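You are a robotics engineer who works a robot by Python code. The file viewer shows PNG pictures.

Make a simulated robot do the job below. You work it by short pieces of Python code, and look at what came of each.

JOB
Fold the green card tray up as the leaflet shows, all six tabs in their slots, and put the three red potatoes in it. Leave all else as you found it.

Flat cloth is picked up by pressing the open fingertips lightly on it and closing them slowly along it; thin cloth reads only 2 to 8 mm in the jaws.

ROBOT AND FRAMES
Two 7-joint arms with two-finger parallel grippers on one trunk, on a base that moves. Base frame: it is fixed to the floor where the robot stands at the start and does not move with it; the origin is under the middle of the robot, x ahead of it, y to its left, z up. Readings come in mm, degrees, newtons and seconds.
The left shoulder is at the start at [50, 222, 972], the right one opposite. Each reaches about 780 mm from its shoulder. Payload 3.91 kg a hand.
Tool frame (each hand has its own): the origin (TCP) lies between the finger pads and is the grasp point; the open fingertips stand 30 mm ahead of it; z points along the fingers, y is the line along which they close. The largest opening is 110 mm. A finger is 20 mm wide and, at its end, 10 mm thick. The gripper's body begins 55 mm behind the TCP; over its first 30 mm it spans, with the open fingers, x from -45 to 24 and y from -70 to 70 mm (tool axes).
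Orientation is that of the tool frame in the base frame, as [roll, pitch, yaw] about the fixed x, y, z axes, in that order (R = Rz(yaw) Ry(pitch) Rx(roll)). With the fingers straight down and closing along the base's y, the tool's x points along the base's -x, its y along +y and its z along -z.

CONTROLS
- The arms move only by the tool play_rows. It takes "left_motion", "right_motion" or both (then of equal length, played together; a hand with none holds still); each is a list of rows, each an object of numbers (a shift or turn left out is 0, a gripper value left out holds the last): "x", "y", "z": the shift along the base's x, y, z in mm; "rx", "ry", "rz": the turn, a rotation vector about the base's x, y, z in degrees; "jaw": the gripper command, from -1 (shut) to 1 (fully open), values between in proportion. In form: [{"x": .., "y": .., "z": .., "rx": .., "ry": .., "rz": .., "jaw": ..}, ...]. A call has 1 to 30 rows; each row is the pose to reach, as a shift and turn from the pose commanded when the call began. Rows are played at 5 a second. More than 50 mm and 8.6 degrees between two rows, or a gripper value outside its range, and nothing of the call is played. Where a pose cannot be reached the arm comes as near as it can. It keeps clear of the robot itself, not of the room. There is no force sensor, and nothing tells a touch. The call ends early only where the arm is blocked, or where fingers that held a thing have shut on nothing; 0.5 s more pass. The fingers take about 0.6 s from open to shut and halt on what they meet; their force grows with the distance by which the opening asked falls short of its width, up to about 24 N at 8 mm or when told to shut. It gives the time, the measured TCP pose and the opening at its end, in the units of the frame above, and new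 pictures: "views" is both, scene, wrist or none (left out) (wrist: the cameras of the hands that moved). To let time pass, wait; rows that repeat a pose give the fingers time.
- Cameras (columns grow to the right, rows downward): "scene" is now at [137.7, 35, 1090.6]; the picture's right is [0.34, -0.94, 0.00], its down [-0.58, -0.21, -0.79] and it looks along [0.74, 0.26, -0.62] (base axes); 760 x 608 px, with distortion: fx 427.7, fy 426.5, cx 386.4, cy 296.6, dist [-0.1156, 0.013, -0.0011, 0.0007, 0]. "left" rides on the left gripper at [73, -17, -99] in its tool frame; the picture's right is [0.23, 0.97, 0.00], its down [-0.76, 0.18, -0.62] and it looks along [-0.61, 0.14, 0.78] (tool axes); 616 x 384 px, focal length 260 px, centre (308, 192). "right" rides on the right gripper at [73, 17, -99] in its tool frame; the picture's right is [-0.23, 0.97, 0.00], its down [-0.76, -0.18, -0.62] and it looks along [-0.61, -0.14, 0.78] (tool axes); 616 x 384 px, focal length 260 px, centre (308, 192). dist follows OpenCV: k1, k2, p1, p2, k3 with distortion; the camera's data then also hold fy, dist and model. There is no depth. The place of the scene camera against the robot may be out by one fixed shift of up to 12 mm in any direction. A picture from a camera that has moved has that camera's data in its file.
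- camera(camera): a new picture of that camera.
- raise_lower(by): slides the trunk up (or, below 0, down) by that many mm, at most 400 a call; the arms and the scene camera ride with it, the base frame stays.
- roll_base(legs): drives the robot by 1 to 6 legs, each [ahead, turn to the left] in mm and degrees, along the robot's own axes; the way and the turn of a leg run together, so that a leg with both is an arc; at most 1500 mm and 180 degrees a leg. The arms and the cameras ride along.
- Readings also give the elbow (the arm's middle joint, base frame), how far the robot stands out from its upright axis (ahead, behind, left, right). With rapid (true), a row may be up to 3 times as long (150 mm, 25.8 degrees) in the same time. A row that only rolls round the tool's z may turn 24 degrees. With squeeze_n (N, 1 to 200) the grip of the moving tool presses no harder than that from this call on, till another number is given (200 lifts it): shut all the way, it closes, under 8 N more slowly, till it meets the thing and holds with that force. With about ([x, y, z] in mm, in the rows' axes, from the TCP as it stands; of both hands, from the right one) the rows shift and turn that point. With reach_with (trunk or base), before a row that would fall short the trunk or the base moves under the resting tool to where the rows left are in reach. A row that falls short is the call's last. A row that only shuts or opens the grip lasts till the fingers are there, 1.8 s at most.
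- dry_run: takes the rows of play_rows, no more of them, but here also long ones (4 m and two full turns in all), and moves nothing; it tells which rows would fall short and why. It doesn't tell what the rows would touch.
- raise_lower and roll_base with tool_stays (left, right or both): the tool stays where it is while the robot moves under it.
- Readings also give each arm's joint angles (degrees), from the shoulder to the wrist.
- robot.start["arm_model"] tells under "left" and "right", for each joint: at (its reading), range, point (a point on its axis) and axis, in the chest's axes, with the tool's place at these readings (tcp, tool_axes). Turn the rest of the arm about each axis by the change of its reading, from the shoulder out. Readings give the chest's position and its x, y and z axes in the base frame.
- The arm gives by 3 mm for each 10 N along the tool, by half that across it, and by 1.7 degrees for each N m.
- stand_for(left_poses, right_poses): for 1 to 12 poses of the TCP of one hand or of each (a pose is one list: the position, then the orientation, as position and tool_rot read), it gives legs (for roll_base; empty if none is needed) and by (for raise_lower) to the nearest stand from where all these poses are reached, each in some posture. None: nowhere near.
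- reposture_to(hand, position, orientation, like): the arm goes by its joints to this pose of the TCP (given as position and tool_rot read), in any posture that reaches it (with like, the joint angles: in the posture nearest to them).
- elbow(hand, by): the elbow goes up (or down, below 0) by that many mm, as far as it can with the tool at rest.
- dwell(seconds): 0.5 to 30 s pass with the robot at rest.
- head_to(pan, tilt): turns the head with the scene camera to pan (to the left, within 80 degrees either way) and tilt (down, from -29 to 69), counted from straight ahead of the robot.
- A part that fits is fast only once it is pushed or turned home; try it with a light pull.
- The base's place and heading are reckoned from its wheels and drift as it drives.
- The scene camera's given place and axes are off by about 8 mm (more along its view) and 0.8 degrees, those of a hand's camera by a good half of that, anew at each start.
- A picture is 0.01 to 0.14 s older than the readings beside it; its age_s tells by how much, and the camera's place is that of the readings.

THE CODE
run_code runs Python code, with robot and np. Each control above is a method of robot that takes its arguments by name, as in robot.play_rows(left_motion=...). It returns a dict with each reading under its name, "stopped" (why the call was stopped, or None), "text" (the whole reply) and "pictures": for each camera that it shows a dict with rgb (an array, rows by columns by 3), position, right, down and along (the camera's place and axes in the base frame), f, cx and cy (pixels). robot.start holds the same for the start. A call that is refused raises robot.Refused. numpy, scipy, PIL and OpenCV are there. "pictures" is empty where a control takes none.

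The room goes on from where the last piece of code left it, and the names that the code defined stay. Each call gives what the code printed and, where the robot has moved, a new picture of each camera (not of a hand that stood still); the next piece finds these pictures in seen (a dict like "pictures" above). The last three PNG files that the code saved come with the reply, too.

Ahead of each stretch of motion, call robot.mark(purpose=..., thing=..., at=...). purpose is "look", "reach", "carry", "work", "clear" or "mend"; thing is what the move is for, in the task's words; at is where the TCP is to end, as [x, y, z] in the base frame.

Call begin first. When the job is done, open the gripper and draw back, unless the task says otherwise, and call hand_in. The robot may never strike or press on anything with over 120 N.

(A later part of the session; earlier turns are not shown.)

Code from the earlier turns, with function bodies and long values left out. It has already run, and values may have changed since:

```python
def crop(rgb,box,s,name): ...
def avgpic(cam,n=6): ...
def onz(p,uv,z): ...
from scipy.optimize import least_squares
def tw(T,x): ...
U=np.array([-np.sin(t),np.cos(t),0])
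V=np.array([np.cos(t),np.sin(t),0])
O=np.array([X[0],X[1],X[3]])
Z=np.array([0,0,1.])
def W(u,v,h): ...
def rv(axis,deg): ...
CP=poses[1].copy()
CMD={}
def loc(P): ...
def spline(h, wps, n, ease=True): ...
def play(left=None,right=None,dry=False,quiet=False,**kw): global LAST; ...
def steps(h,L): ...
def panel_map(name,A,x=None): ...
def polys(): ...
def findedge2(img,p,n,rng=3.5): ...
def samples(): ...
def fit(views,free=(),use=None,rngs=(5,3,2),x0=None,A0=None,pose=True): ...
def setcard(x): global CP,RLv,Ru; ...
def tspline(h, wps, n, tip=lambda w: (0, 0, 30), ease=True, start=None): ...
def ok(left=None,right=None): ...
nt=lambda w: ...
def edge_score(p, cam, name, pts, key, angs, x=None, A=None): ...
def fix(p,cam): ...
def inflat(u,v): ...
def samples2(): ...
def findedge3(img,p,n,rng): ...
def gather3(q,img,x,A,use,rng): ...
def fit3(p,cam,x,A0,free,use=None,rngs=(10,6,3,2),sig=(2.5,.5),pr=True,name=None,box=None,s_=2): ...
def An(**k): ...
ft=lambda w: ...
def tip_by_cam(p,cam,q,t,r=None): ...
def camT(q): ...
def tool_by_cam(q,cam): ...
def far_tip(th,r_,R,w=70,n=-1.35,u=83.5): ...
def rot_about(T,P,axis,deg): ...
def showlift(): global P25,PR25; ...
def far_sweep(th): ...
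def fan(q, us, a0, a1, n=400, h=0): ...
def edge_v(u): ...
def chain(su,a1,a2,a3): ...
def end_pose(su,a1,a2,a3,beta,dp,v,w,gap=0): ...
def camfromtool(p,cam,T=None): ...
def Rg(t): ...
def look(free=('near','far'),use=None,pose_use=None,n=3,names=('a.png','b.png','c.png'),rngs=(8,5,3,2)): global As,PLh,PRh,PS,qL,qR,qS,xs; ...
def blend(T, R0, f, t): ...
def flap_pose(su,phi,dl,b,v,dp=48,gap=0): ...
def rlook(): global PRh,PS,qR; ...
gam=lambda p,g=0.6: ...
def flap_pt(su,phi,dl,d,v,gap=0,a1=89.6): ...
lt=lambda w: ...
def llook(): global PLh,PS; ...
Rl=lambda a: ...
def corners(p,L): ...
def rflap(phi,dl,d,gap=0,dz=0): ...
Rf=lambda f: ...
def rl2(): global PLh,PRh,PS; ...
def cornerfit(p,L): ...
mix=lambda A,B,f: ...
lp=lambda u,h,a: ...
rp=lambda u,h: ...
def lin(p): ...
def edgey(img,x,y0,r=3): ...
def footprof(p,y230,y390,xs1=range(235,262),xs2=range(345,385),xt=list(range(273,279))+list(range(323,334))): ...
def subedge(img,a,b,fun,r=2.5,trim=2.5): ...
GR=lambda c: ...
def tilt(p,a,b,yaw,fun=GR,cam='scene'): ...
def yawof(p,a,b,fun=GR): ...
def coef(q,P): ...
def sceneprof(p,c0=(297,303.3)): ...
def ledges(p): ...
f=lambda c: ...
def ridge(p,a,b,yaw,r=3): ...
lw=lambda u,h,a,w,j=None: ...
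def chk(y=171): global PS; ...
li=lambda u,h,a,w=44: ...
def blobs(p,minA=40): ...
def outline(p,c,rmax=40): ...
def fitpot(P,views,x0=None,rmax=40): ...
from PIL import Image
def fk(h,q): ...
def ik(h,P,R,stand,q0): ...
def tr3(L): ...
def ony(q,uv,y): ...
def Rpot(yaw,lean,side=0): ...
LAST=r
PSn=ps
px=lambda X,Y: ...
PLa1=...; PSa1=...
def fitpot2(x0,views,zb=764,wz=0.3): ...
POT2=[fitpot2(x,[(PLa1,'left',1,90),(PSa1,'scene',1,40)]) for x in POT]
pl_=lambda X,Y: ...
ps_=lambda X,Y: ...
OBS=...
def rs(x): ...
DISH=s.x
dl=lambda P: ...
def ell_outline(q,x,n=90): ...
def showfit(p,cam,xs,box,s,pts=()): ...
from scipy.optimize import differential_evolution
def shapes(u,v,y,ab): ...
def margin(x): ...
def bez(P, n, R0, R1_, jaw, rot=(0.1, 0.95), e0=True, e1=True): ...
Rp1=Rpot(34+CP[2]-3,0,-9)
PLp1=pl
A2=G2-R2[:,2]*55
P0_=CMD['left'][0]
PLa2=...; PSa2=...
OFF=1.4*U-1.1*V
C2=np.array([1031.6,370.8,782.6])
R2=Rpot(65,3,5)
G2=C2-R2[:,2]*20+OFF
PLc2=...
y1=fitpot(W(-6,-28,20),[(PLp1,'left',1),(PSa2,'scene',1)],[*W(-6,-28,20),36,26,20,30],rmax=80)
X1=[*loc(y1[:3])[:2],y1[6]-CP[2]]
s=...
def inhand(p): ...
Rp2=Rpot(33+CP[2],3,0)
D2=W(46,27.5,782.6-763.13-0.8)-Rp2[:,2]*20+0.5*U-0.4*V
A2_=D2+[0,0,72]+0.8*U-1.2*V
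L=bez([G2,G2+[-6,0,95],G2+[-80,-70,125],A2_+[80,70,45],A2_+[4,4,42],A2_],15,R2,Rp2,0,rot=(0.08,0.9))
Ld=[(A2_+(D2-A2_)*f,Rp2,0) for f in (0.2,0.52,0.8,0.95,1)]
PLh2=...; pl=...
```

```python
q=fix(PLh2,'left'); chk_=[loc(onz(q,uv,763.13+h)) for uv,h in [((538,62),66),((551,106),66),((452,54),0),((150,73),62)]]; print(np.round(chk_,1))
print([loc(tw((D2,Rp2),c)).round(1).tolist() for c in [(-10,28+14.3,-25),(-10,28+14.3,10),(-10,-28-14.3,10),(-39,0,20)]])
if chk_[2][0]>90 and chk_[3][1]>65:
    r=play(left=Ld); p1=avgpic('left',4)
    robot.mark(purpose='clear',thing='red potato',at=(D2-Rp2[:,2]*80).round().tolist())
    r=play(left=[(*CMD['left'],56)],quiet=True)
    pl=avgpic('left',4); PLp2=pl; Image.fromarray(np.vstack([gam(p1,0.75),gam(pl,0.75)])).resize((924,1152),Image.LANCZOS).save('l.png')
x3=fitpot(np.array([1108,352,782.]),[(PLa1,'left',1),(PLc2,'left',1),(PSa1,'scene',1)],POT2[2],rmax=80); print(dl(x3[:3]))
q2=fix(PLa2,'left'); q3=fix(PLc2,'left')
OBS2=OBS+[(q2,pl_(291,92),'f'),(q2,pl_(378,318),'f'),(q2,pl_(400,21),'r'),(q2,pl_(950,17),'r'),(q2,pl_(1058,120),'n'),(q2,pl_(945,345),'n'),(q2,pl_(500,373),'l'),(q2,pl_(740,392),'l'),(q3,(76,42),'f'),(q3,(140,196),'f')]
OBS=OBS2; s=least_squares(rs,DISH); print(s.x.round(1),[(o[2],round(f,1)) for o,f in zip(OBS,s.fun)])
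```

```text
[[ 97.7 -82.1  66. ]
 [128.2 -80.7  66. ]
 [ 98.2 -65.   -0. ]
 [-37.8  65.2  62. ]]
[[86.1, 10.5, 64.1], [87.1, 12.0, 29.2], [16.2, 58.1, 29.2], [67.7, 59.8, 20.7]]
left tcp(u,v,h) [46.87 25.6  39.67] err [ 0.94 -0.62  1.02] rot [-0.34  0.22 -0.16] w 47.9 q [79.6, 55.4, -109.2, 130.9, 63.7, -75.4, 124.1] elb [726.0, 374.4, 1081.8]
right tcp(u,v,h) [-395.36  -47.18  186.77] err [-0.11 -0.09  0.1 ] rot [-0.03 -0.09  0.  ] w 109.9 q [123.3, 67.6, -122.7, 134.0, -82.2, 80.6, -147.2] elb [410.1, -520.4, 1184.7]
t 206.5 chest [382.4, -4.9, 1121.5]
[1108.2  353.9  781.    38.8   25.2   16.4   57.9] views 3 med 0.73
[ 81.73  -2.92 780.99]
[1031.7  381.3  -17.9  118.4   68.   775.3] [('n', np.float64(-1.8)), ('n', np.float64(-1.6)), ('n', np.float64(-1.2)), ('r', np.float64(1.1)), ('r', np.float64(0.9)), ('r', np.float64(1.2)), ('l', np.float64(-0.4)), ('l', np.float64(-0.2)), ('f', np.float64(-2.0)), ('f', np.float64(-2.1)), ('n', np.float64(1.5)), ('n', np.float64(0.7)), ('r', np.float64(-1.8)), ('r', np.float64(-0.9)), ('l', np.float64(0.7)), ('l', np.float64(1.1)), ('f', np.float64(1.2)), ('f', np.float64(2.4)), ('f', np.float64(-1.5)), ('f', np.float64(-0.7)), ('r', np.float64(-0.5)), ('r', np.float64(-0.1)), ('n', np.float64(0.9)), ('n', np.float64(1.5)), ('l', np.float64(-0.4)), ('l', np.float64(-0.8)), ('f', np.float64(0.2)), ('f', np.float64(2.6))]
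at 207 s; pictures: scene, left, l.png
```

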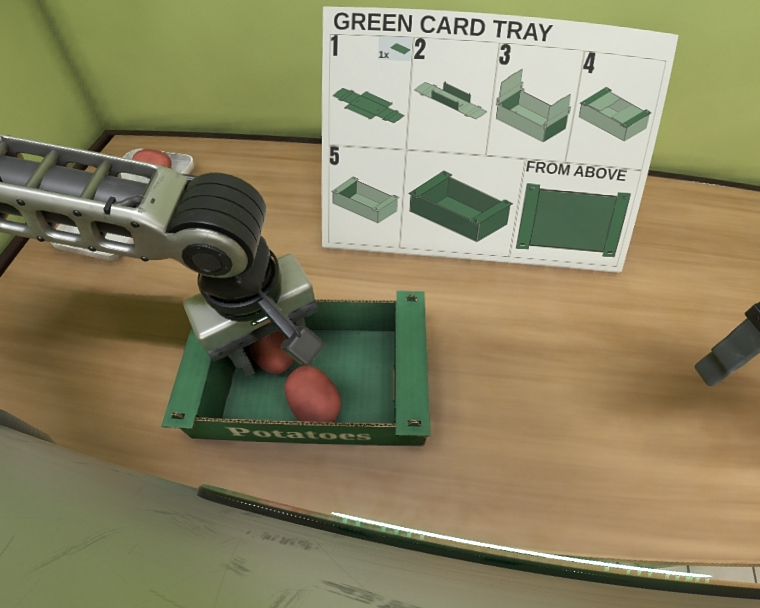

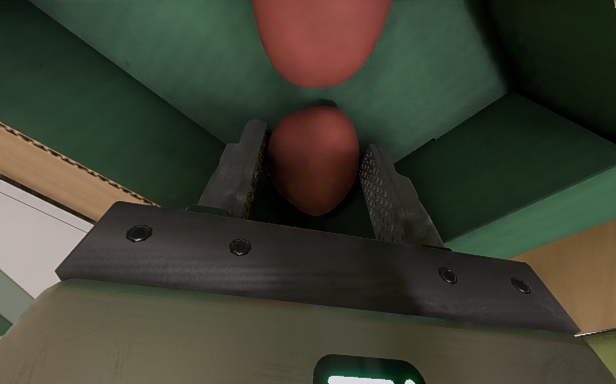

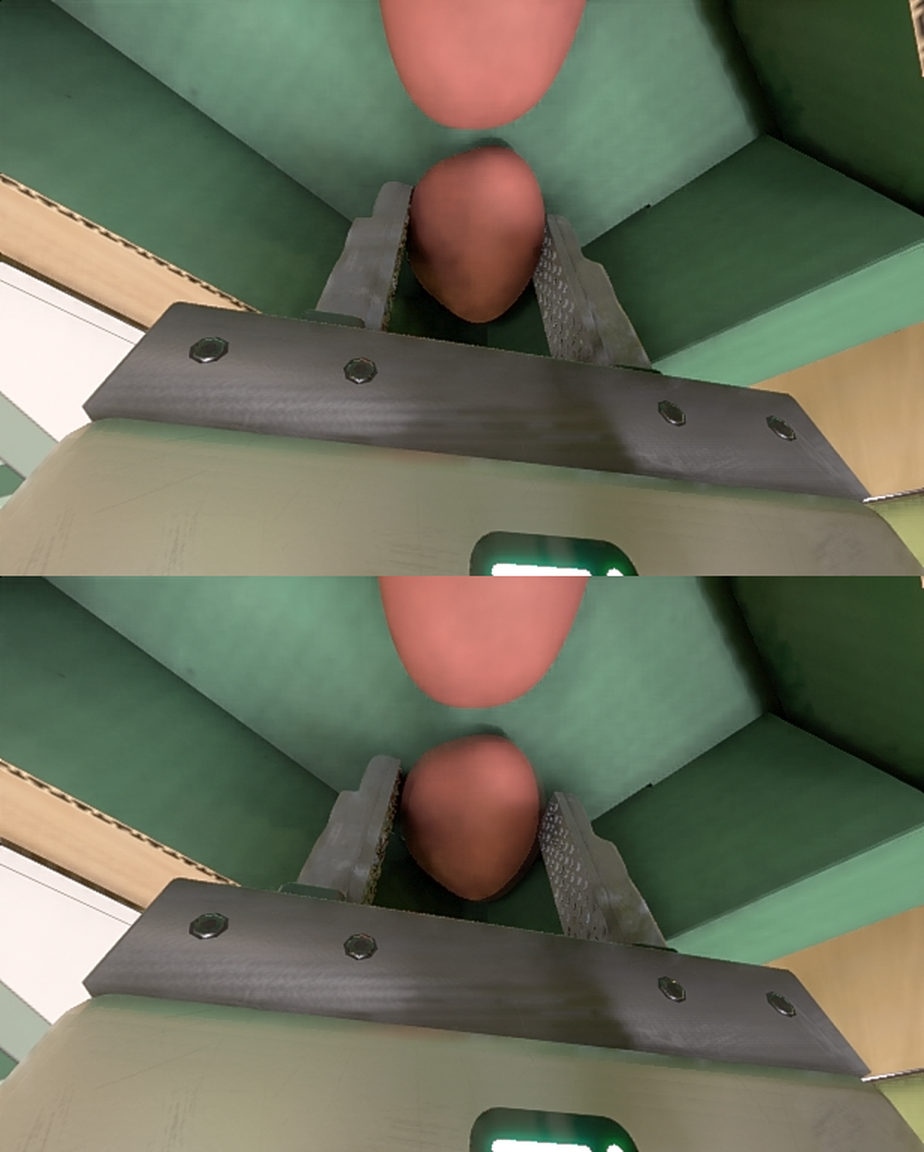

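```python
C3=np.array([1108.2,353.5,781.8]); R3=Rpot(54,26,4); cd=np.array([np.cos(np.radians(-36)),np.sin(np.radians(-36)),0])
G3=C3-cd*13-R3[:,2]*21.2+OFF*0.6; M3=G3+[0,0,8]; A3=M3-R3[:,2]*25+[0,0,22]
for T,w in ((M3,86),(M3,56),(G3,56)): print([dl(tw((T,R3),c)).round(1).tolist() for c in [(10,-w/2,30),(10,-w/2-10,30),(10,-w/2-14.3,10),(10,w/2+10,30),(90,-17,-80)]])
P0_=CMD['left'][0]
L=bez([P0_,P0_+[0,0,110],P0_+[-28,-24,190],A3+[-160,-110,85],A3+[-12,-14,42],A3],17,Rp2,R3,lambda a:56+30*np.clip((a-0.2)/0.4,0,1),rot=(0.16,0.85))
print(steps('left',L)); print([loc(tw(x,(0,x[2]/2+10,30))).round(0).tolist() for x in L])
if steps('left',L)[0]<50 and ok(left=L+[(M3,R3,86),(G3,R3,56)]):
    robot.mark(purpose='reach',thing='red potato',at=G3.round().tolist())
    r=play(left=L)
    ps=avgpic('scene',6); pl=avgpic('left',6); PSa3=ps; PLa3=pl
    x3=fitpot(C3,[(PLa3,'left',1),(PLa1,'left',0.7),(PLc2,'left',0.7),(PSa1,'scene',0.7)],x3,rmax=80)
    Image.fromarray(pl['rgb']).resize((1232,768),Image.LANCZOS).save('l.png')
```

```text
[[108.6, -17.1, 780.5], [118.1, -20.2, 781.2], [118.2, -29.5, 799.5], [17.7, 13.0, 773.8], [42.1, -121.6, 842.4]]
[[94.4, -12.4, 779.5], [103.9, -15.5, 780.2], [104.0, -24.8, 798.4], [31.9, 8.3, 774.9], [42.1, -121.6, 842.4]]
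[[94.4, -12.4, 771.5], [103.9, -15.5, 772.2], [104.0, -24.8, 790.4], [31.9, 8.3, 766.9], [42.1, -121.6, 834.4]]
(np.float64(39.12171885565718), np.float64(3.6365817327053302))
[[79.0, 7.0, 15.0], [78.0, 7.0, 35.0], [78.0, 7.0, 67.0], [84.0, 15.0, 105.0], [103.0, 36.0, 131.0], [128.0, 63.0, 142.0], [154.0, 91.0, 145.0], [180.0, 118.0, 144.0], [206.0, 146.0, 140.0], [231.0, 173.0, 133.0], [254.0, 202.0, 126.0], [277.0, 231.0, 116.0], [300.0, 259.0, 105.0], [323.0, 288.0, 92.0], [342.0, 310.0, 77.0], [352.0, 321.0, 65.0], [354.0, 323.0, 59.0]]
left tcp(u,v,h) [314.39 358.97  91.37] err [-2.14 -0.98  1.28] rot [-0.17  0.21 -0.37] w 86.0 q [83.8, 48.2, -101.5, 48.9, 71.8, -64.1, 79.3] elb [748.2, 342.0, 1093.6]
right tcp(u,v,h) [-395.35  -46.98  186.67] err [-0.09  0.11  0.  ] rot [-0.03 -0.09  0.  ] w 109.9 q [123.3, 67.6, -122.7, 134.0, -82.1, 80.7, -147.2] elb [411.0, -525.3, 1182.3]
t 211.1 chest [382.6, -5.0, 1121.2]
[1106.   353.4  782.7   37.3   25.2   18.2   66.4] views 4 med 0.58
at 211 s; pictures: scene, left, l.png
```

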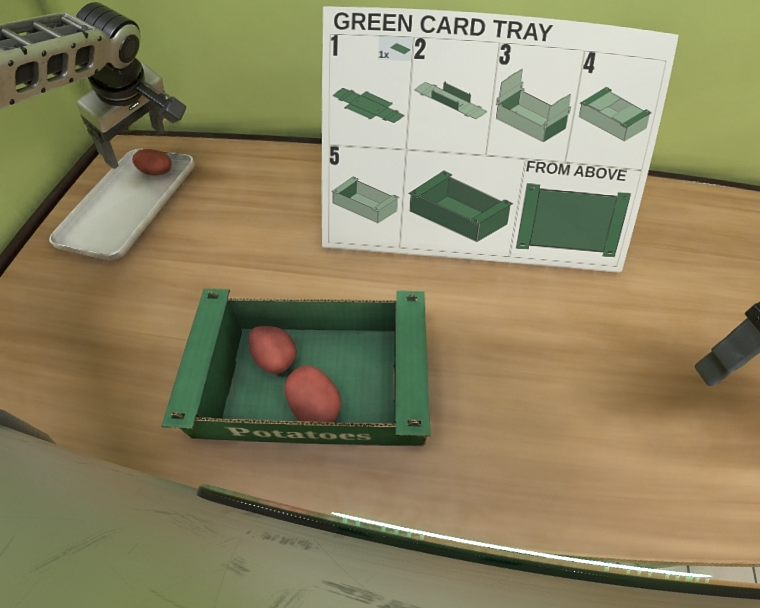

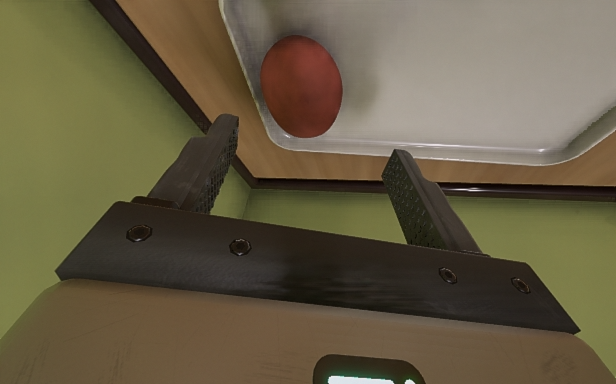

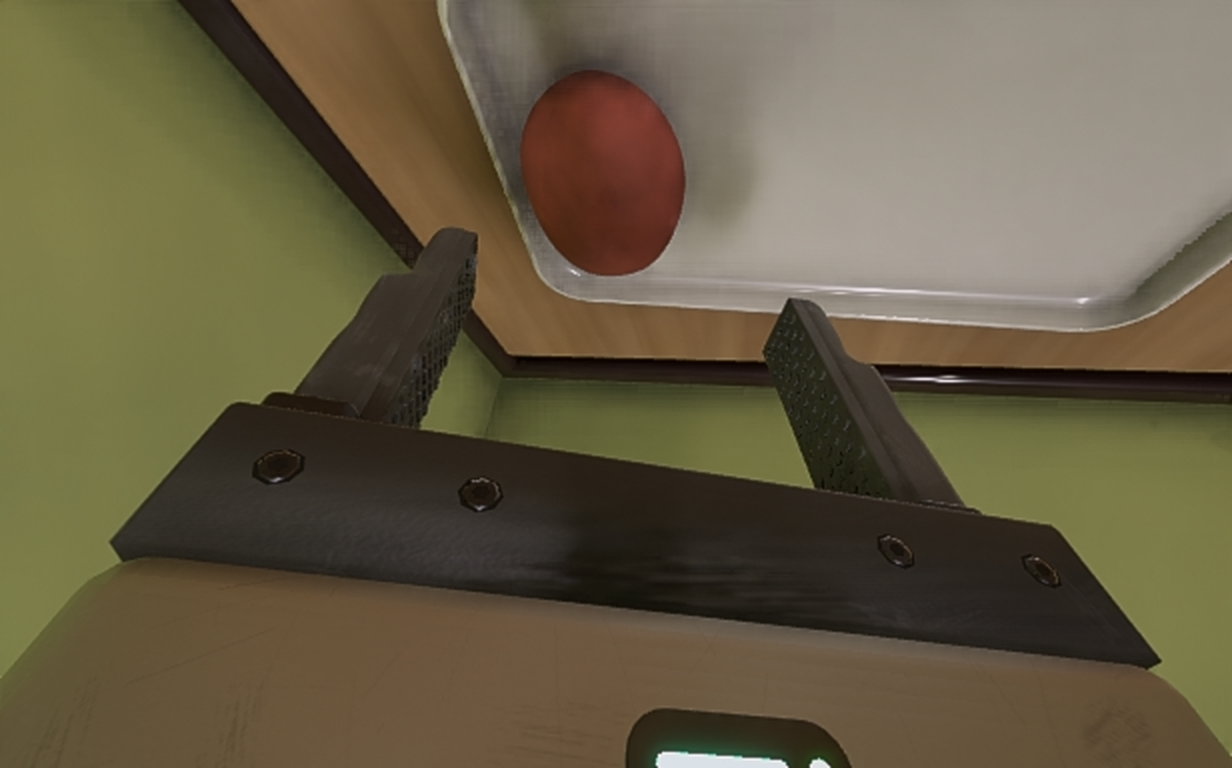

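```python
C3=np.array([1106.6,353.4,782.5]); R3=Rpot(60,21,5); cd=np.array([np.cos(np.radians(-30)),np.sin(np.radians(-30)),0])
G3=C3-cd*11-R3[:,2]*21.2+1.2*U; M3=G3+[0,0,6]
for T,w in ((M3,84),(M3,57),(G3,57)): print([dl(tw((T,R3),c)).round(1).tolist() for c in [(10,-w/2,30),(10,-w/2-10,30),(10,-w/2-14.3,10),(10,w/2+10,30)]])
L=spline('left',[(0.5,M3-R3[:,2]*10+[0,0,9],mix(CMD['left'][1],R3,0.8),85),(1,M3,R3,84)],4)
if ok(left=L+[(M3,R3,57),(G3,R3,57)]):
    robot.mark(purpose='reach',thing='red potato',at=G3.round().tolist())
    r=play(left=L+[(M3,R3,57)],views='wrist'); p1=r['pictures']['left']
    if abs(r['left_width']-57)<3:
        r=play(left=[(G3,R3,57),(G3,R3,0)],squeeze_n=15)
    pl=avgpic('left',4); PLc3=pl; Image.fromarray(np.vstack([gam(p1,0.8),gam(pl,0.8)])).resize((924,1152),Image.LANCZOS).save('l.png')
y2=fitpot(W(46,27,20),[(PSa3,'scene',1),(PLp2,'left',1)],[*W(46,27,20),35,24,19,30],rmax=70); print(loc(y2[:3]),y2[6]-CP[2])
```

```text
[[109.9, -15.5, 780.4], [119.7, -17.6, 781.3], [120.7, -25.2, 800.3], [18.4, 4.4, 772.2]]
[[96.8, -12.6, 779.2], [106.5, -14.8, 780.1], [107.6, -22.3, 799.1], [31.6, 1.6, 773.4]]
[[96.8, -12.6, 773.2], [106.5, -14.8, 774.1], [107.6, -22.3, 793.1], [31.6, 1.6, 767.4]]
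left tcp(u,v,h) [323.05 368.    45.07] err [-1.21 -0.38 -0.02] rot [-0.03 -0.03  0.07] w 58.0 q [76.2, 37.6, -95.8, 24.9, 79.9, -60.8, 70.0] elb [764.4, 294.4, 1058.6]
right tcp(u,v,h) [-395.35  -46.98  186.57] err [-0.09  0.11 -0.1 ] rot [-0.03 -0.09  0.  ] w 109.9 q [123.3, 67.6, -122.7, 134.0, -82.1, 80.7, -147.2] elb [411.0, -525.3, 1182.3]
t 213.4 chest [382.6, -5.0, 1121.2]
left tcp(u,v,h) [323.07 368.2   40.47] err [-1.2  -0.18  1.38] rot [-0.24 -0.01 -0.  ] w 51.6 q [75.5, 36.7, -95.3, 23.1, 80.2, -60.1, 69.3] elb [766.1, 285.2, 1057.1]
right tcp(u,v,h) [-395.46  -47.17  186.57] err [-0.21 -0.08 -0.1 ] rot [-0.13 -0.06  0.  ] w 109.9 q [123.3, 67.6, -122.7, 134.0, -82.1, 80.7, -147.2] elb [411.0, -525.3, 1182.3]
t 214.2 chest [382.3, -5.1, 1121.3]
[745.5 111.7 764.   37.6  24.7  -0.   31.8] views 1 med 0.22
[54.36 42.75  0.86] 36.43073350385534
at 214 s; pictures: scene, left, l.png
```

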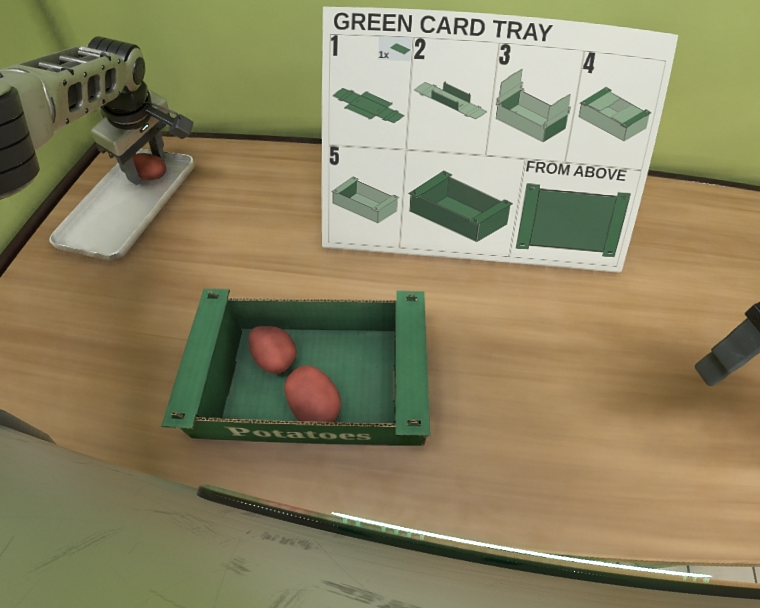

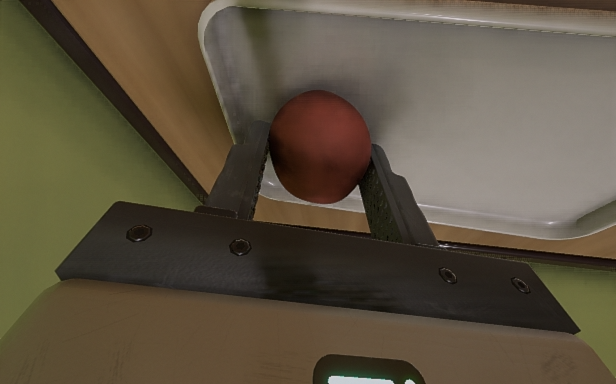

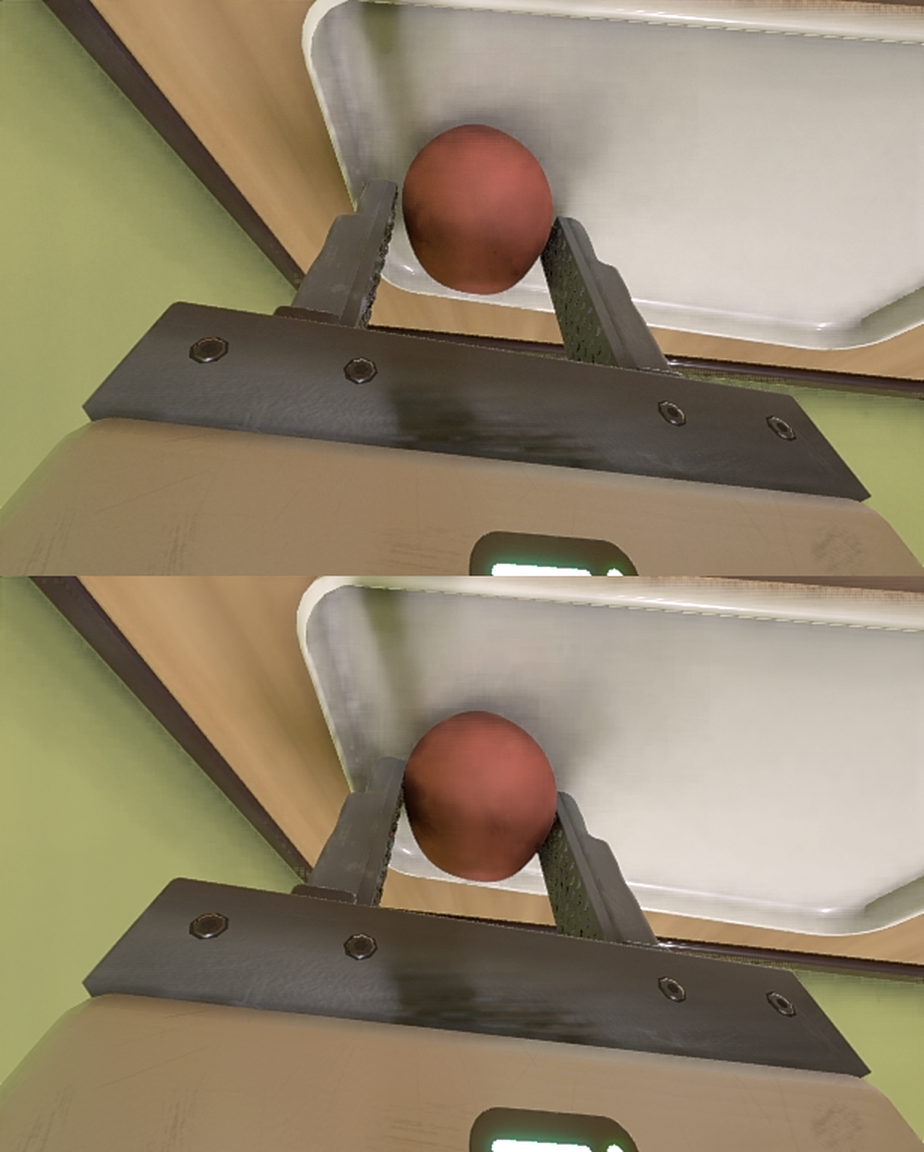

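```python
y2=np.array([*W(47,29,19.5),35,24.5,19,31])
g=np.random.default_rng(0); S_=g.normal(size=(500,3)); S_/=np.linalg.norm(S_,axis=1)[:,None]
wo=59.5
FP=np.array([(x,s*(wo/2+y),z) for s in(1,-1) for x in(-10,-5,0,5,10) for z,t in ((30,10),(24,10),(17,10),(10,14.3),(0,14.3),(-10,14.3),(-20,14.3),(-30,14.3),(-40,14.3)) for y in(0,t)])
BP=np.array([(x,y,-55) for x in(-45,24) for y in np.linspace(-70,70,8)])
from scipy.spatial import cKDTree
tree=cKDTree(np.vstack([y[:3]+(g2/np.linalg.norm(g2,axis=1)[:,None]*y[3:6])@rv(Z,y[6]).T for y in (y1,y2) for g2 in [g.normal(size=(6000,3))]]))
potT=(S_*[38,26,18.5])@(R3.T@rv(Z,60)).T+[0,0,22]
B3=np.stack([U,V,Z],1)
def clear3(x,lean,side,full=False):
    R=Rpot(x[2]+CP[2],lean,side); T=W(x[0],x[1],19.5)-R[:,2]*22; out=[]
    for P in (FP,potT,BP):
        Pw=T+P@R.T; l=(Pw-O)@B3
        d=np.minimum(94-np.abs(l[:,0]),66.5-np.abs(l[:,1])); up=l[:,2]-66
        out.append(np.min(np.where(up>0,np.hypot(up,np.clip(d,0,None)),d)))
        ins=min(np.linalg.norm(((Pw-y[:3])@rv(Z,y[6]))/y[3:6],axis=1).min() for y in(y1,y2))
        out.append((tree.query(Pw)[0].min() if ins>1 else (ins-1)*25)+1.5)
    return np.round(out,1) if full else min(out)
from scipy.optimize import minimize
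for lean,side in ((12,5),(12,0),(8,3)):
    for y0 in (0,15,30,45):
        s=minimize(lambda x:-clear3([*x,y0],lean,side),[-44,22],method='Nelder-Mead',options=dict(xatol=0.2,fatol=0.05)); print(lean,side,y0,s.x.round(1),clear3([*s.x,y0],lean,side,True))
```

```text
12 5 0 [-44.6  22.9] [ 6.4  6.6  6.3  6.5 28.5 50.5]
12 5 15 [-46.5  27.5] [ 2.8  2.5  2.5 13.2 27.9 48.9]
12 5 30 [-48.4  30.3] [ 1.3  1.   1.  18.8 26.7 48.6]
12 5 45 [-50.   27.5] [ 2.3  2.3  6.7 19.  21.4 52.3]
12 0 0 [-43.6  22.8] [ 6.3  7.7  6.4  6.2 23.8 54.4]
12 0 15 [-43.3  26.7] [ 3.4  3.4  3.4 10.9 23.8 53.5]
12 0 30 [-44.8  29.7] [ 1.8  2.5  1.8 16.  23.8 54.5]
12 0 45 [-46.8  27. ] [ 2.7  2.7  7.3 16.4 23.8 57.8]
8 3 0 [-44.   22.8] [ 6.6  7.9  6.7  6.6 29.2 55.1]
8 3 15 [-45.6  27. ] [ 3.5  3.3  3.3 12.7 28.9 53.5]
8 3 30 [-47.2  29.6] [ 2.6  2.2  2.2 17.5 28.7 53.2]
8 3 45 [-50.2  26.9] [ 3.1  3.   7.5 18.7 27.9 56. ]
at 214 s; pictures: none, as the robot has not moved
```

```python
Rp3=Rpot(CP[2]-1,10,3); D3=W(-44.3,22.8,19.0)-Rp3[:,2]*22; A3_=D3+[0,0,72]+2*U-4*V
L=bez([G3,G3+[-22,-20,95],G3+[-170,-20,130],A3_+[50,140,50],A3_+[2,6,42],A3_],18,R3,Rp3,0,rot=(0.08,0.9))
print(steps('left',L)); print([x[0].round(0).tolist() for x in L])
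Ld=[(A3_+(D3-A3_)*f,Rp3,0) for f in (0.2,0.52,0.8,0.95,1)]
if steps('left',L)[0]<50 and steps('left',L)[1]<8.6 and ok(left=L+Ld):
    robot.mark(purpose='carry',thing='red potato',at=D3.round().tolist())
    r=play(left=L)
    ps=avgpic('scene',6); pl=avgpic('left',6); PSh3=ps; PLh3=pl
    Image.fromarray(gam(pl,0.75)).resize((1232,768),Image.LANCZOS).save('l.png')
```

```text
(np.float64(38.34555040251838), np.float64(5.465941022996926))
[[1090.0, 353.0, 808.0], [1083.0, 349.0, 826.0], [1064.0, 343.0, 850.0], [1034.0, 332.0, 872.0], [1002.0, 318.0, 887.0], [969.0, 301.0, 898.0], [937.0, 282.0, 906.0], [906.0, 260.0, 912.0], [876.0, 236.0, 915.0], [848.0, 210.0, 917.0], [821.0, 183.0, 918.0], [796.0, 154.0, 917.0], [772.0, 124.0, 915.0], [750.0, 93.0, 911.0], [730.0, 61.0, 904.0], [717.0, 34.0, 894.0], [711.0, 21.0, 882.0], [710.0, 19.0, 876.0]]
left tcp(u,v,h) [-43.63  14.48 111.57] err [-2.53 -0.52 -1.07] rot [0.09 0.05 0.02] w 51.1 q [88.4, 39.6, -102.9, 135.9, 68.6, -81.5, 108.9] elb [770.0, 295.4, 1109.7]
right tcp(u,v,h) [-395.34  -46.88  186.67] err [-0.08  0.21  0.  ] rot [-0.03 -0.09  0.  ] w 109.9 q [123.2, 67.6, -122.3, 134.0, -82.0, 80.9, -147.3] elb [412.7, -521.8, 1183.8]
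t 218.2 chest [382.1, -6.1, 1121.1]
at 218 s; pictures: scene, left, l.png
```

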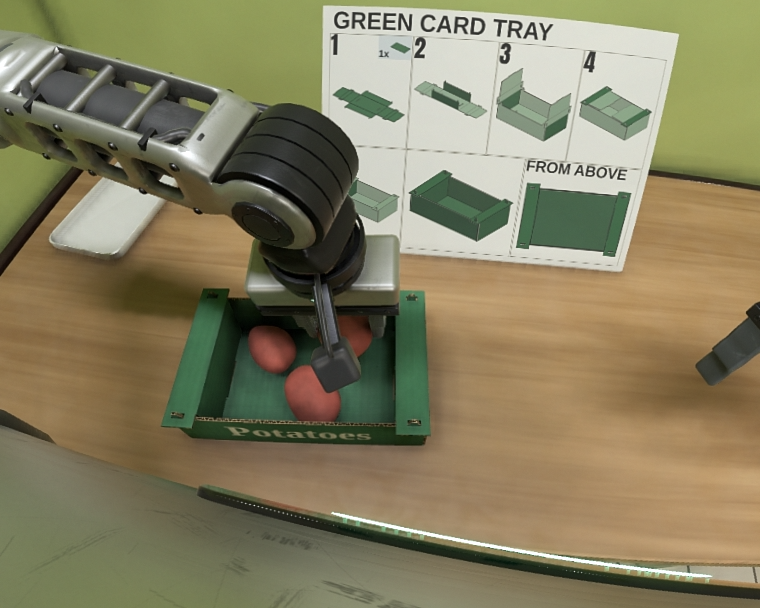

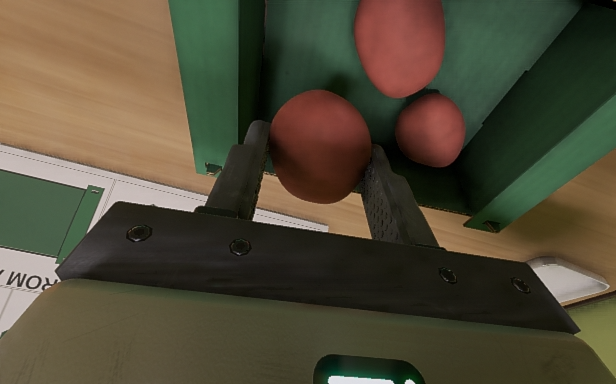

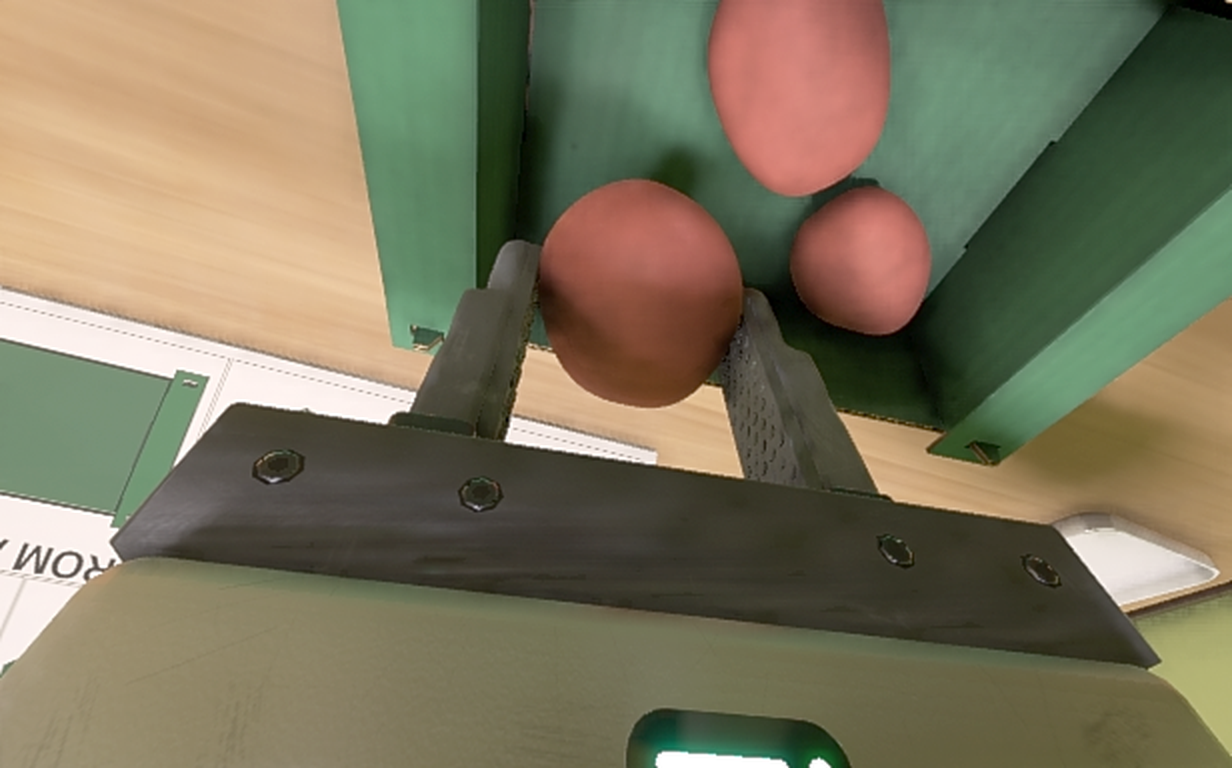

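```python
q=fix(PLh3,'left'); chk_=[loc(onz(q,pl_(*uv),763.13+h)) for uv,h in [((478,40),65),((477,270),65),((517,225),0),((850,411),62),((395,346),66),((998,465),66)]]; print(np.round(chk_,1))
D3b=D3+1.0*U
print([loc(tw((D3b,Rp3),c)).round(1).tolist() for c in [(-10,-30-14.3,-25),(-10,-30-14.3,10)]])
if chk_[0][0]<-92 and chk_[3][1]>64:
    Ld=[(A3_+(D3b-A3_)*f,Rp3,0) for f in (0.2,0.52,0.8,0.95,1)]
    r=play(left=Ld); p1=avgpic('left',4)
    robot.mark(purpose='clear',thing='red potato',at=[700,260,945])
    r=play(left=[(*CMD['left'],59.5)],quiet=True)
    pl=avgpic('left',4); PLp3=pl; Image.fromarray(np.vstack([gam(p1,0.75),gam(pl,0.75)])).resize((924,1152),Image.LANCZOS).save('l.png')
```

```text
[[ -90.4  -28.8   65. ]
 [ -90.5   35.9   65. ]
 [ -90.6   58.7   -0. ]
 [  54.9   67.    62. ]
 [-120.8   78.2   66. ]
 [ 124.1   76.2   66. ]]
[[-85.0, 23.8, 69.3], [-87.0, 29.8, 34.9]]
at 218 s; pictures: none, as the robot has not moved
```

```python
D3b=D3+3.5*U
Ld=[(A3_+(D3b-A3_)*f+U*2.0*(1-f),Rp3,0) for f in (0.2,0.52,0.8,0.95,1)]
robot.mark(purpose='carry',thing='red potato',at=D3b.round().tolist())
r=play(left=Ld); p1=avgpic('left',4)
robot.mark(purpose='clear',thing='red potato',at=[745,330,950])
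r=play(left=[(*CMD['left'],59.5)],quiet=True)
pl=avgpic('left',4); PLp3=pl; Image.fromarray(np.vstack([gam(p1,0.75),gam(pl,0.75)])).resize((924,1152),Image.LANCZOS).save('l.png')
```

```text
left tcp(u,v,h) [-39.5   19.57  40.27] err [ 0.1   0.57 -0.37] rot [0.09 0.05 0.02] w 51.1 q [79.8, 38.8, -110.2, 130.0, 55.4, -75.5, 108.4] elb [762.8, 296.2, 1072.2]
right tcp(u,v,h) [-395.35  -46.98  186.57] err [-0.09  0.11 -0.1 ] rot [-0.03 -0.09  0.  ] w 109.9 q [123.0, 67.7, -122.4, 134.0, -82.2, 80.8, -147.2] elb [412.1, -525.6, 1183.0]
t 219.5 chest [383.4, -5.6, 1120.3]
at 220 s; pictures: scene, left, l.png
```

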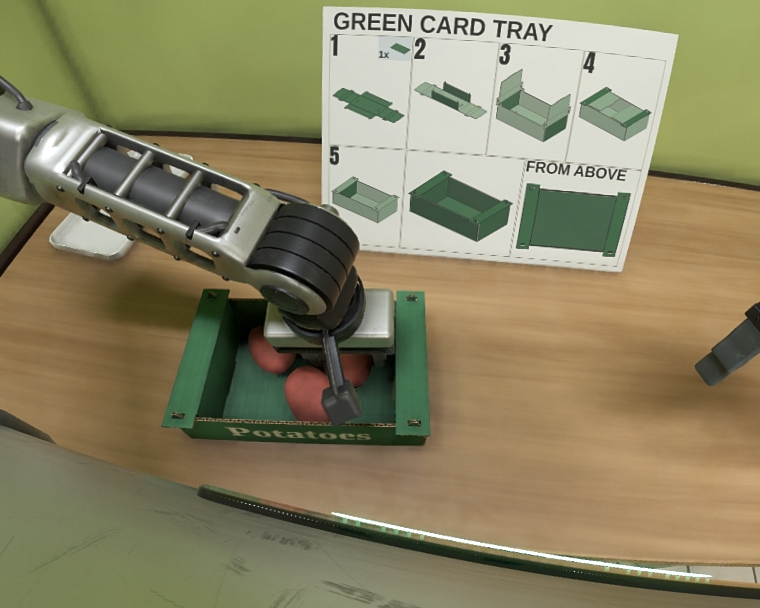

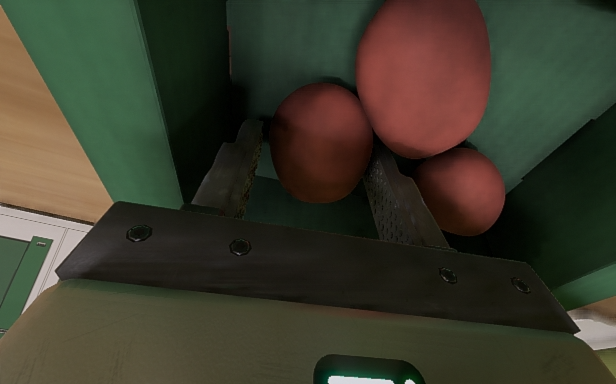

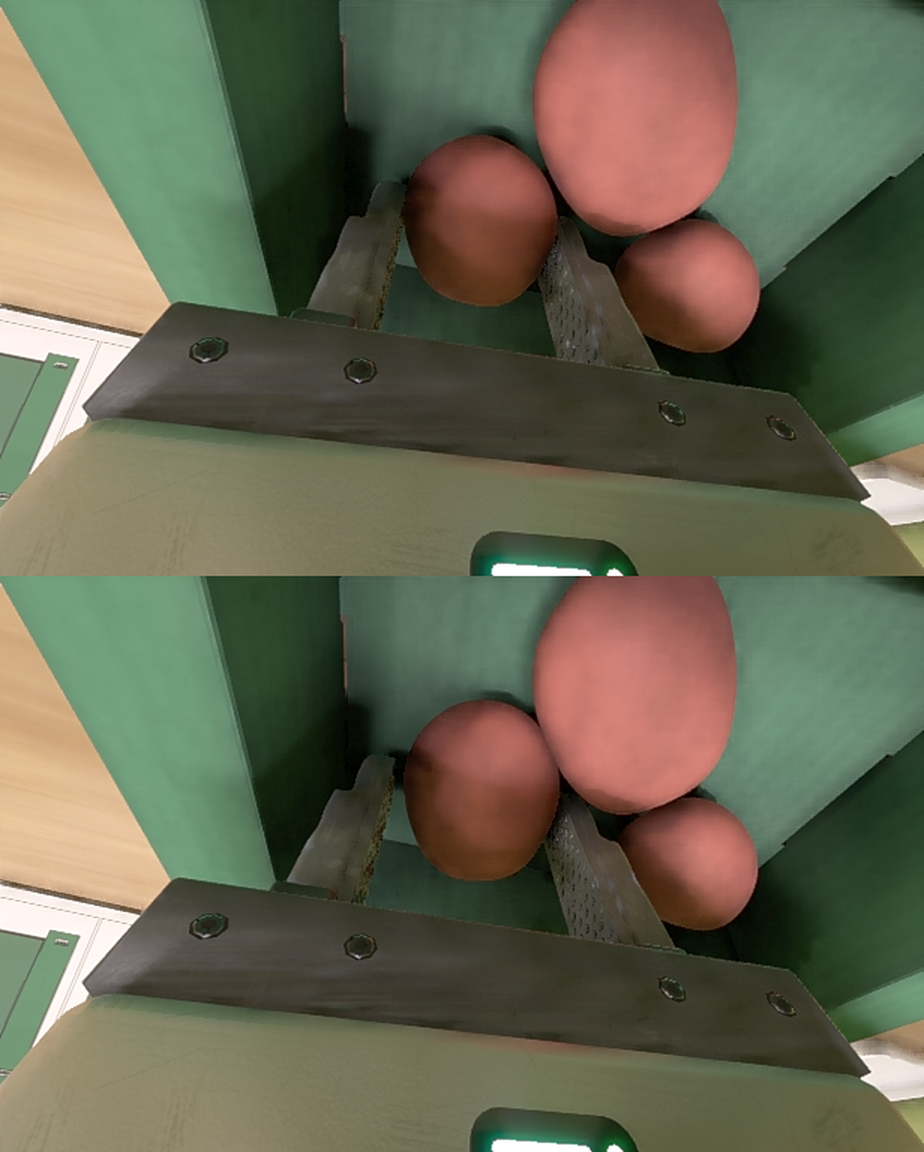

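```python
P0_=CMD['left'][0]; PE=np.array([745,320,950.]); RE=Rpot(0,0,0)
L=bez([P0_,P0_+[-3,3,100],P0_+[0,-15,160],PE+[15,-140,0],PE],13,Rp3,RE,lambda a:59.5+50.5*np.clip((a-0.27)/0.4,0,1),rot=(0.2,0.9))
print(steps('left',L)); print([loc(tw(x,(0,x[2]/2+10,30))).round(0).tolist() for x in L])
if steps('left',L)[0]<50 and ok(left=L):
    robot.mark(purpose='clear',thing='green card tray',at=PE.tolist())
    r=play(left=L,squeeze_n=200)
    ps=avgpic('scene',10); PSend=ps
    crop(gam(ps,0.7),(150,275,445,460),5,'s.png')
    Image.fromarray(np.hstack([np.array(Image.fromarray(p['rgb']).crop((35,135,210,275)).resize((700,560),Image.LANCZOS)) for p in (PSa1,ps)])).save('d.png')
```

```text
(np.float64(40.36253134403864), np.float64(1.6764552636047758))
[[-1.0, 25.0, 16.0], [-1.0, 24.0, 36.0], [1.0, 24.0, 70.0], [12.0, 26.0, 108.0], [47.0, 30.0, 134.0], [91.0, 33.0, 147.0], [138.0, 34.0, 153.0], [184.0, 34.0, 156.0], [226.0, 32.0, 157.0], [267.0, 29.0, 157.0], [300.0, 24.0, 157.0], [320.0, 21.0, 157.0], [327.0, 20.0, 157.0]]
left tcp(u,v,h) [259.85  24.18 186.97] err [-2.11 -1.23  0.1 ] rot [-0.02 -0.2  -0.1 ] w 109.9 q [101.4, 104.6, -95.6, 130.1, 91.5, -95.8, 41.0] elb [515.6, 492.7, 1109.0]
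right tcp(u,v,h) [-395.36  -47.08  186.57] err [-0.1   0.01 -0.1 ] rot [0. 0. 0.] w 109.9 q [123.0, 67.6, -122.4, 134.0, -82.2, 80.8, -147.2] elb [412.1, -525.6, 1183.0]
t 223.2 chest [383.4, -5.7, 1120.4]
at 223 s; pictures: scene, left, s.png, d.png
```

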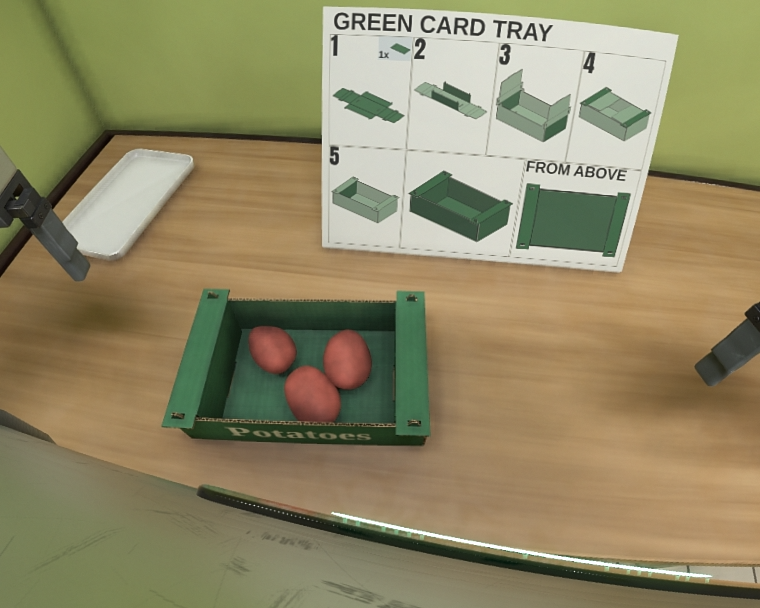

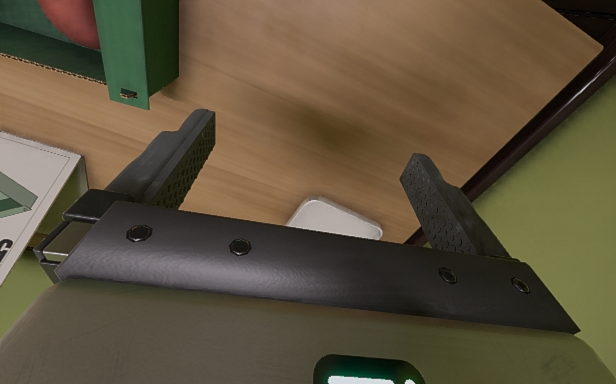

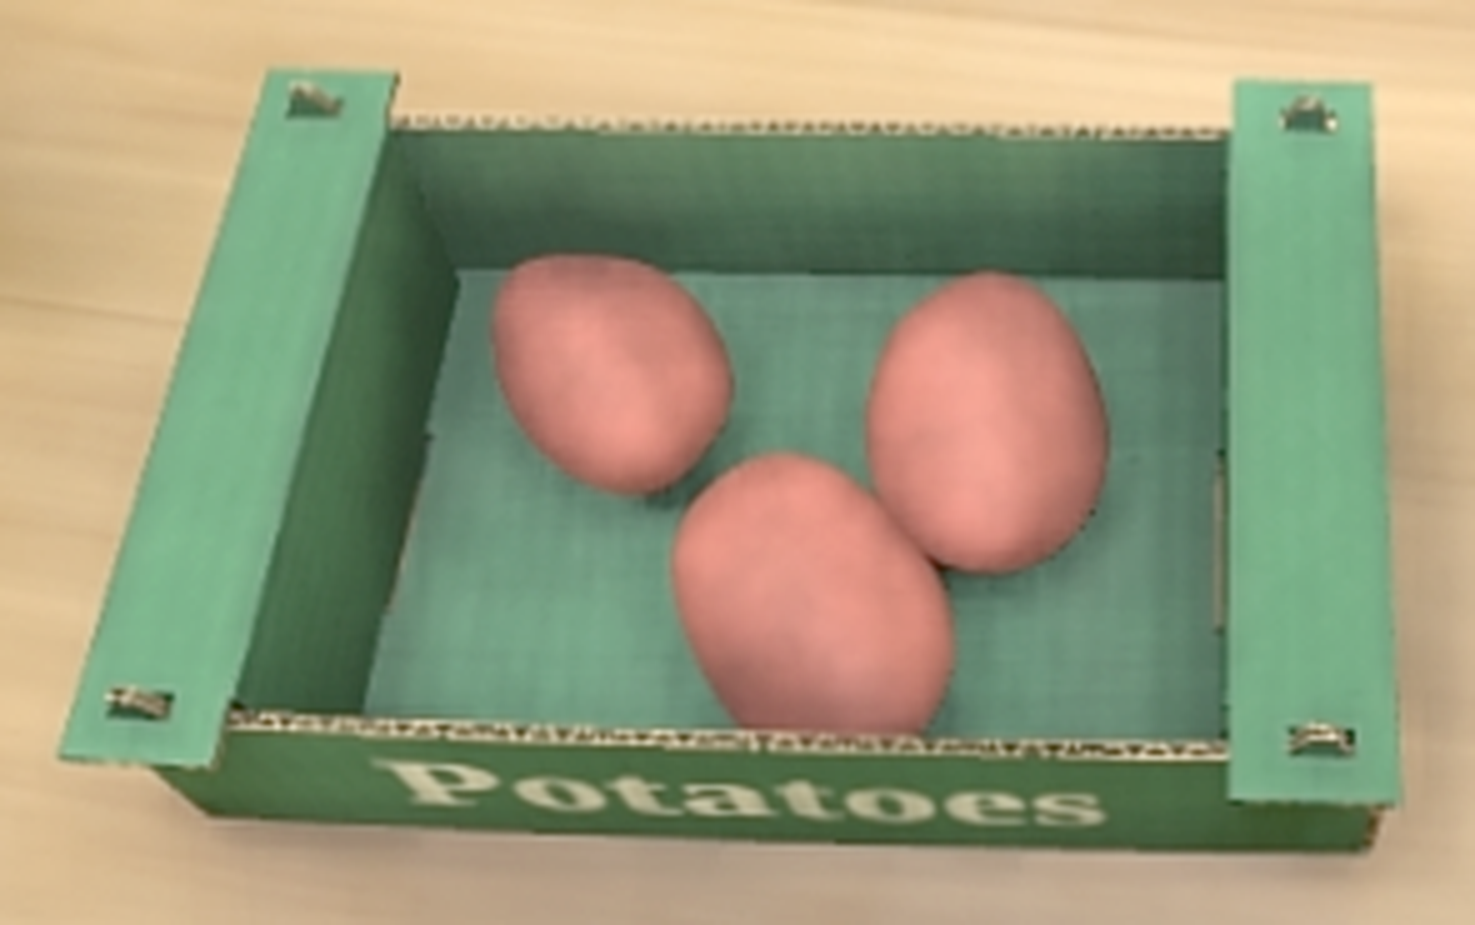

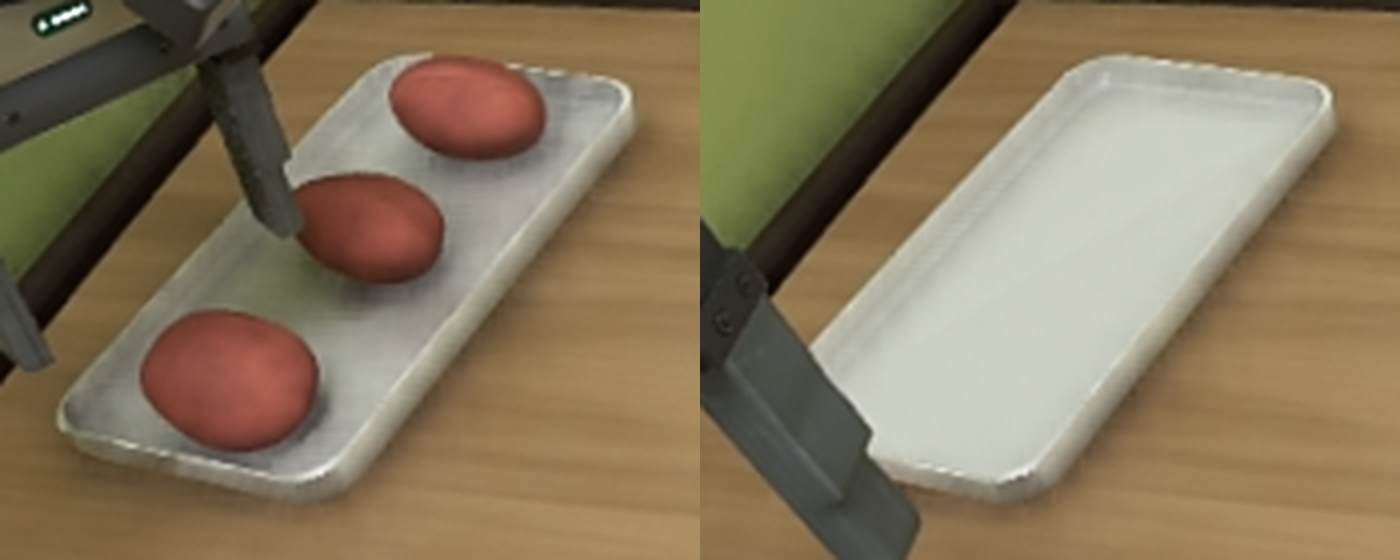

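```python
px=lambda X,Y:(150+X/5-0.4,275+Y/5-0.4)
cornerfit(PSend,[('Lno',px(57,753),66),('Lfo',px(268,69),66),('Lni',px(214,761),66),('Lfi',px(396,71),66),('Rno',px(1402,803),66),('Rfo',px(1372,82),66),('Rni',px(1228,798),66),('Rfi',px(1235,80),66)])
for p in (PSn,PSend):
    I=p['rgb'].astype(float); out=[]
    for a,b in [((201,297),(164,418)),((425,300),(430,428))]:
        a,b,sd=subedge(I,a,b,GR); out.append(np.r_[a,b].round(2))
    print(out)
print(LAST['left_width'],LAST['right_width'],LAST['left_position'],LAST['right_position'])
```

```text
pose [698.67  61.37  -4.76] d [0.43 0.15] -0.12365082443953046 {'Lno': [-0.7, 0.0], 'Lfo': [-0.7, -0.0], 'Lni': [-0.6, 0.2], 'Lfi': [0.3, -0.1], 'Rno': [0.5, -0.7], 'Rfo': [0.8, 0.4], 'Rni': [0.5, -0.2], 'Rfi': [-0.2, 0.4]}
[array([200.61, 296.88, 163.3 , 417.79]), array([424.21, 300.03, 429.88, 428.01])]
[array([200.5 , 296.85, 163.2 , 417.75]), array([423.98, 300.04, 429.73, 428.01])]
109.9 109.9 [743.6, 318.0, 950.1] [619.6, -329.3, 949.7]
at 223 s; pictures: none, as the robot has not moved
```

Request:
hand_in()

```text
Handed in.
```

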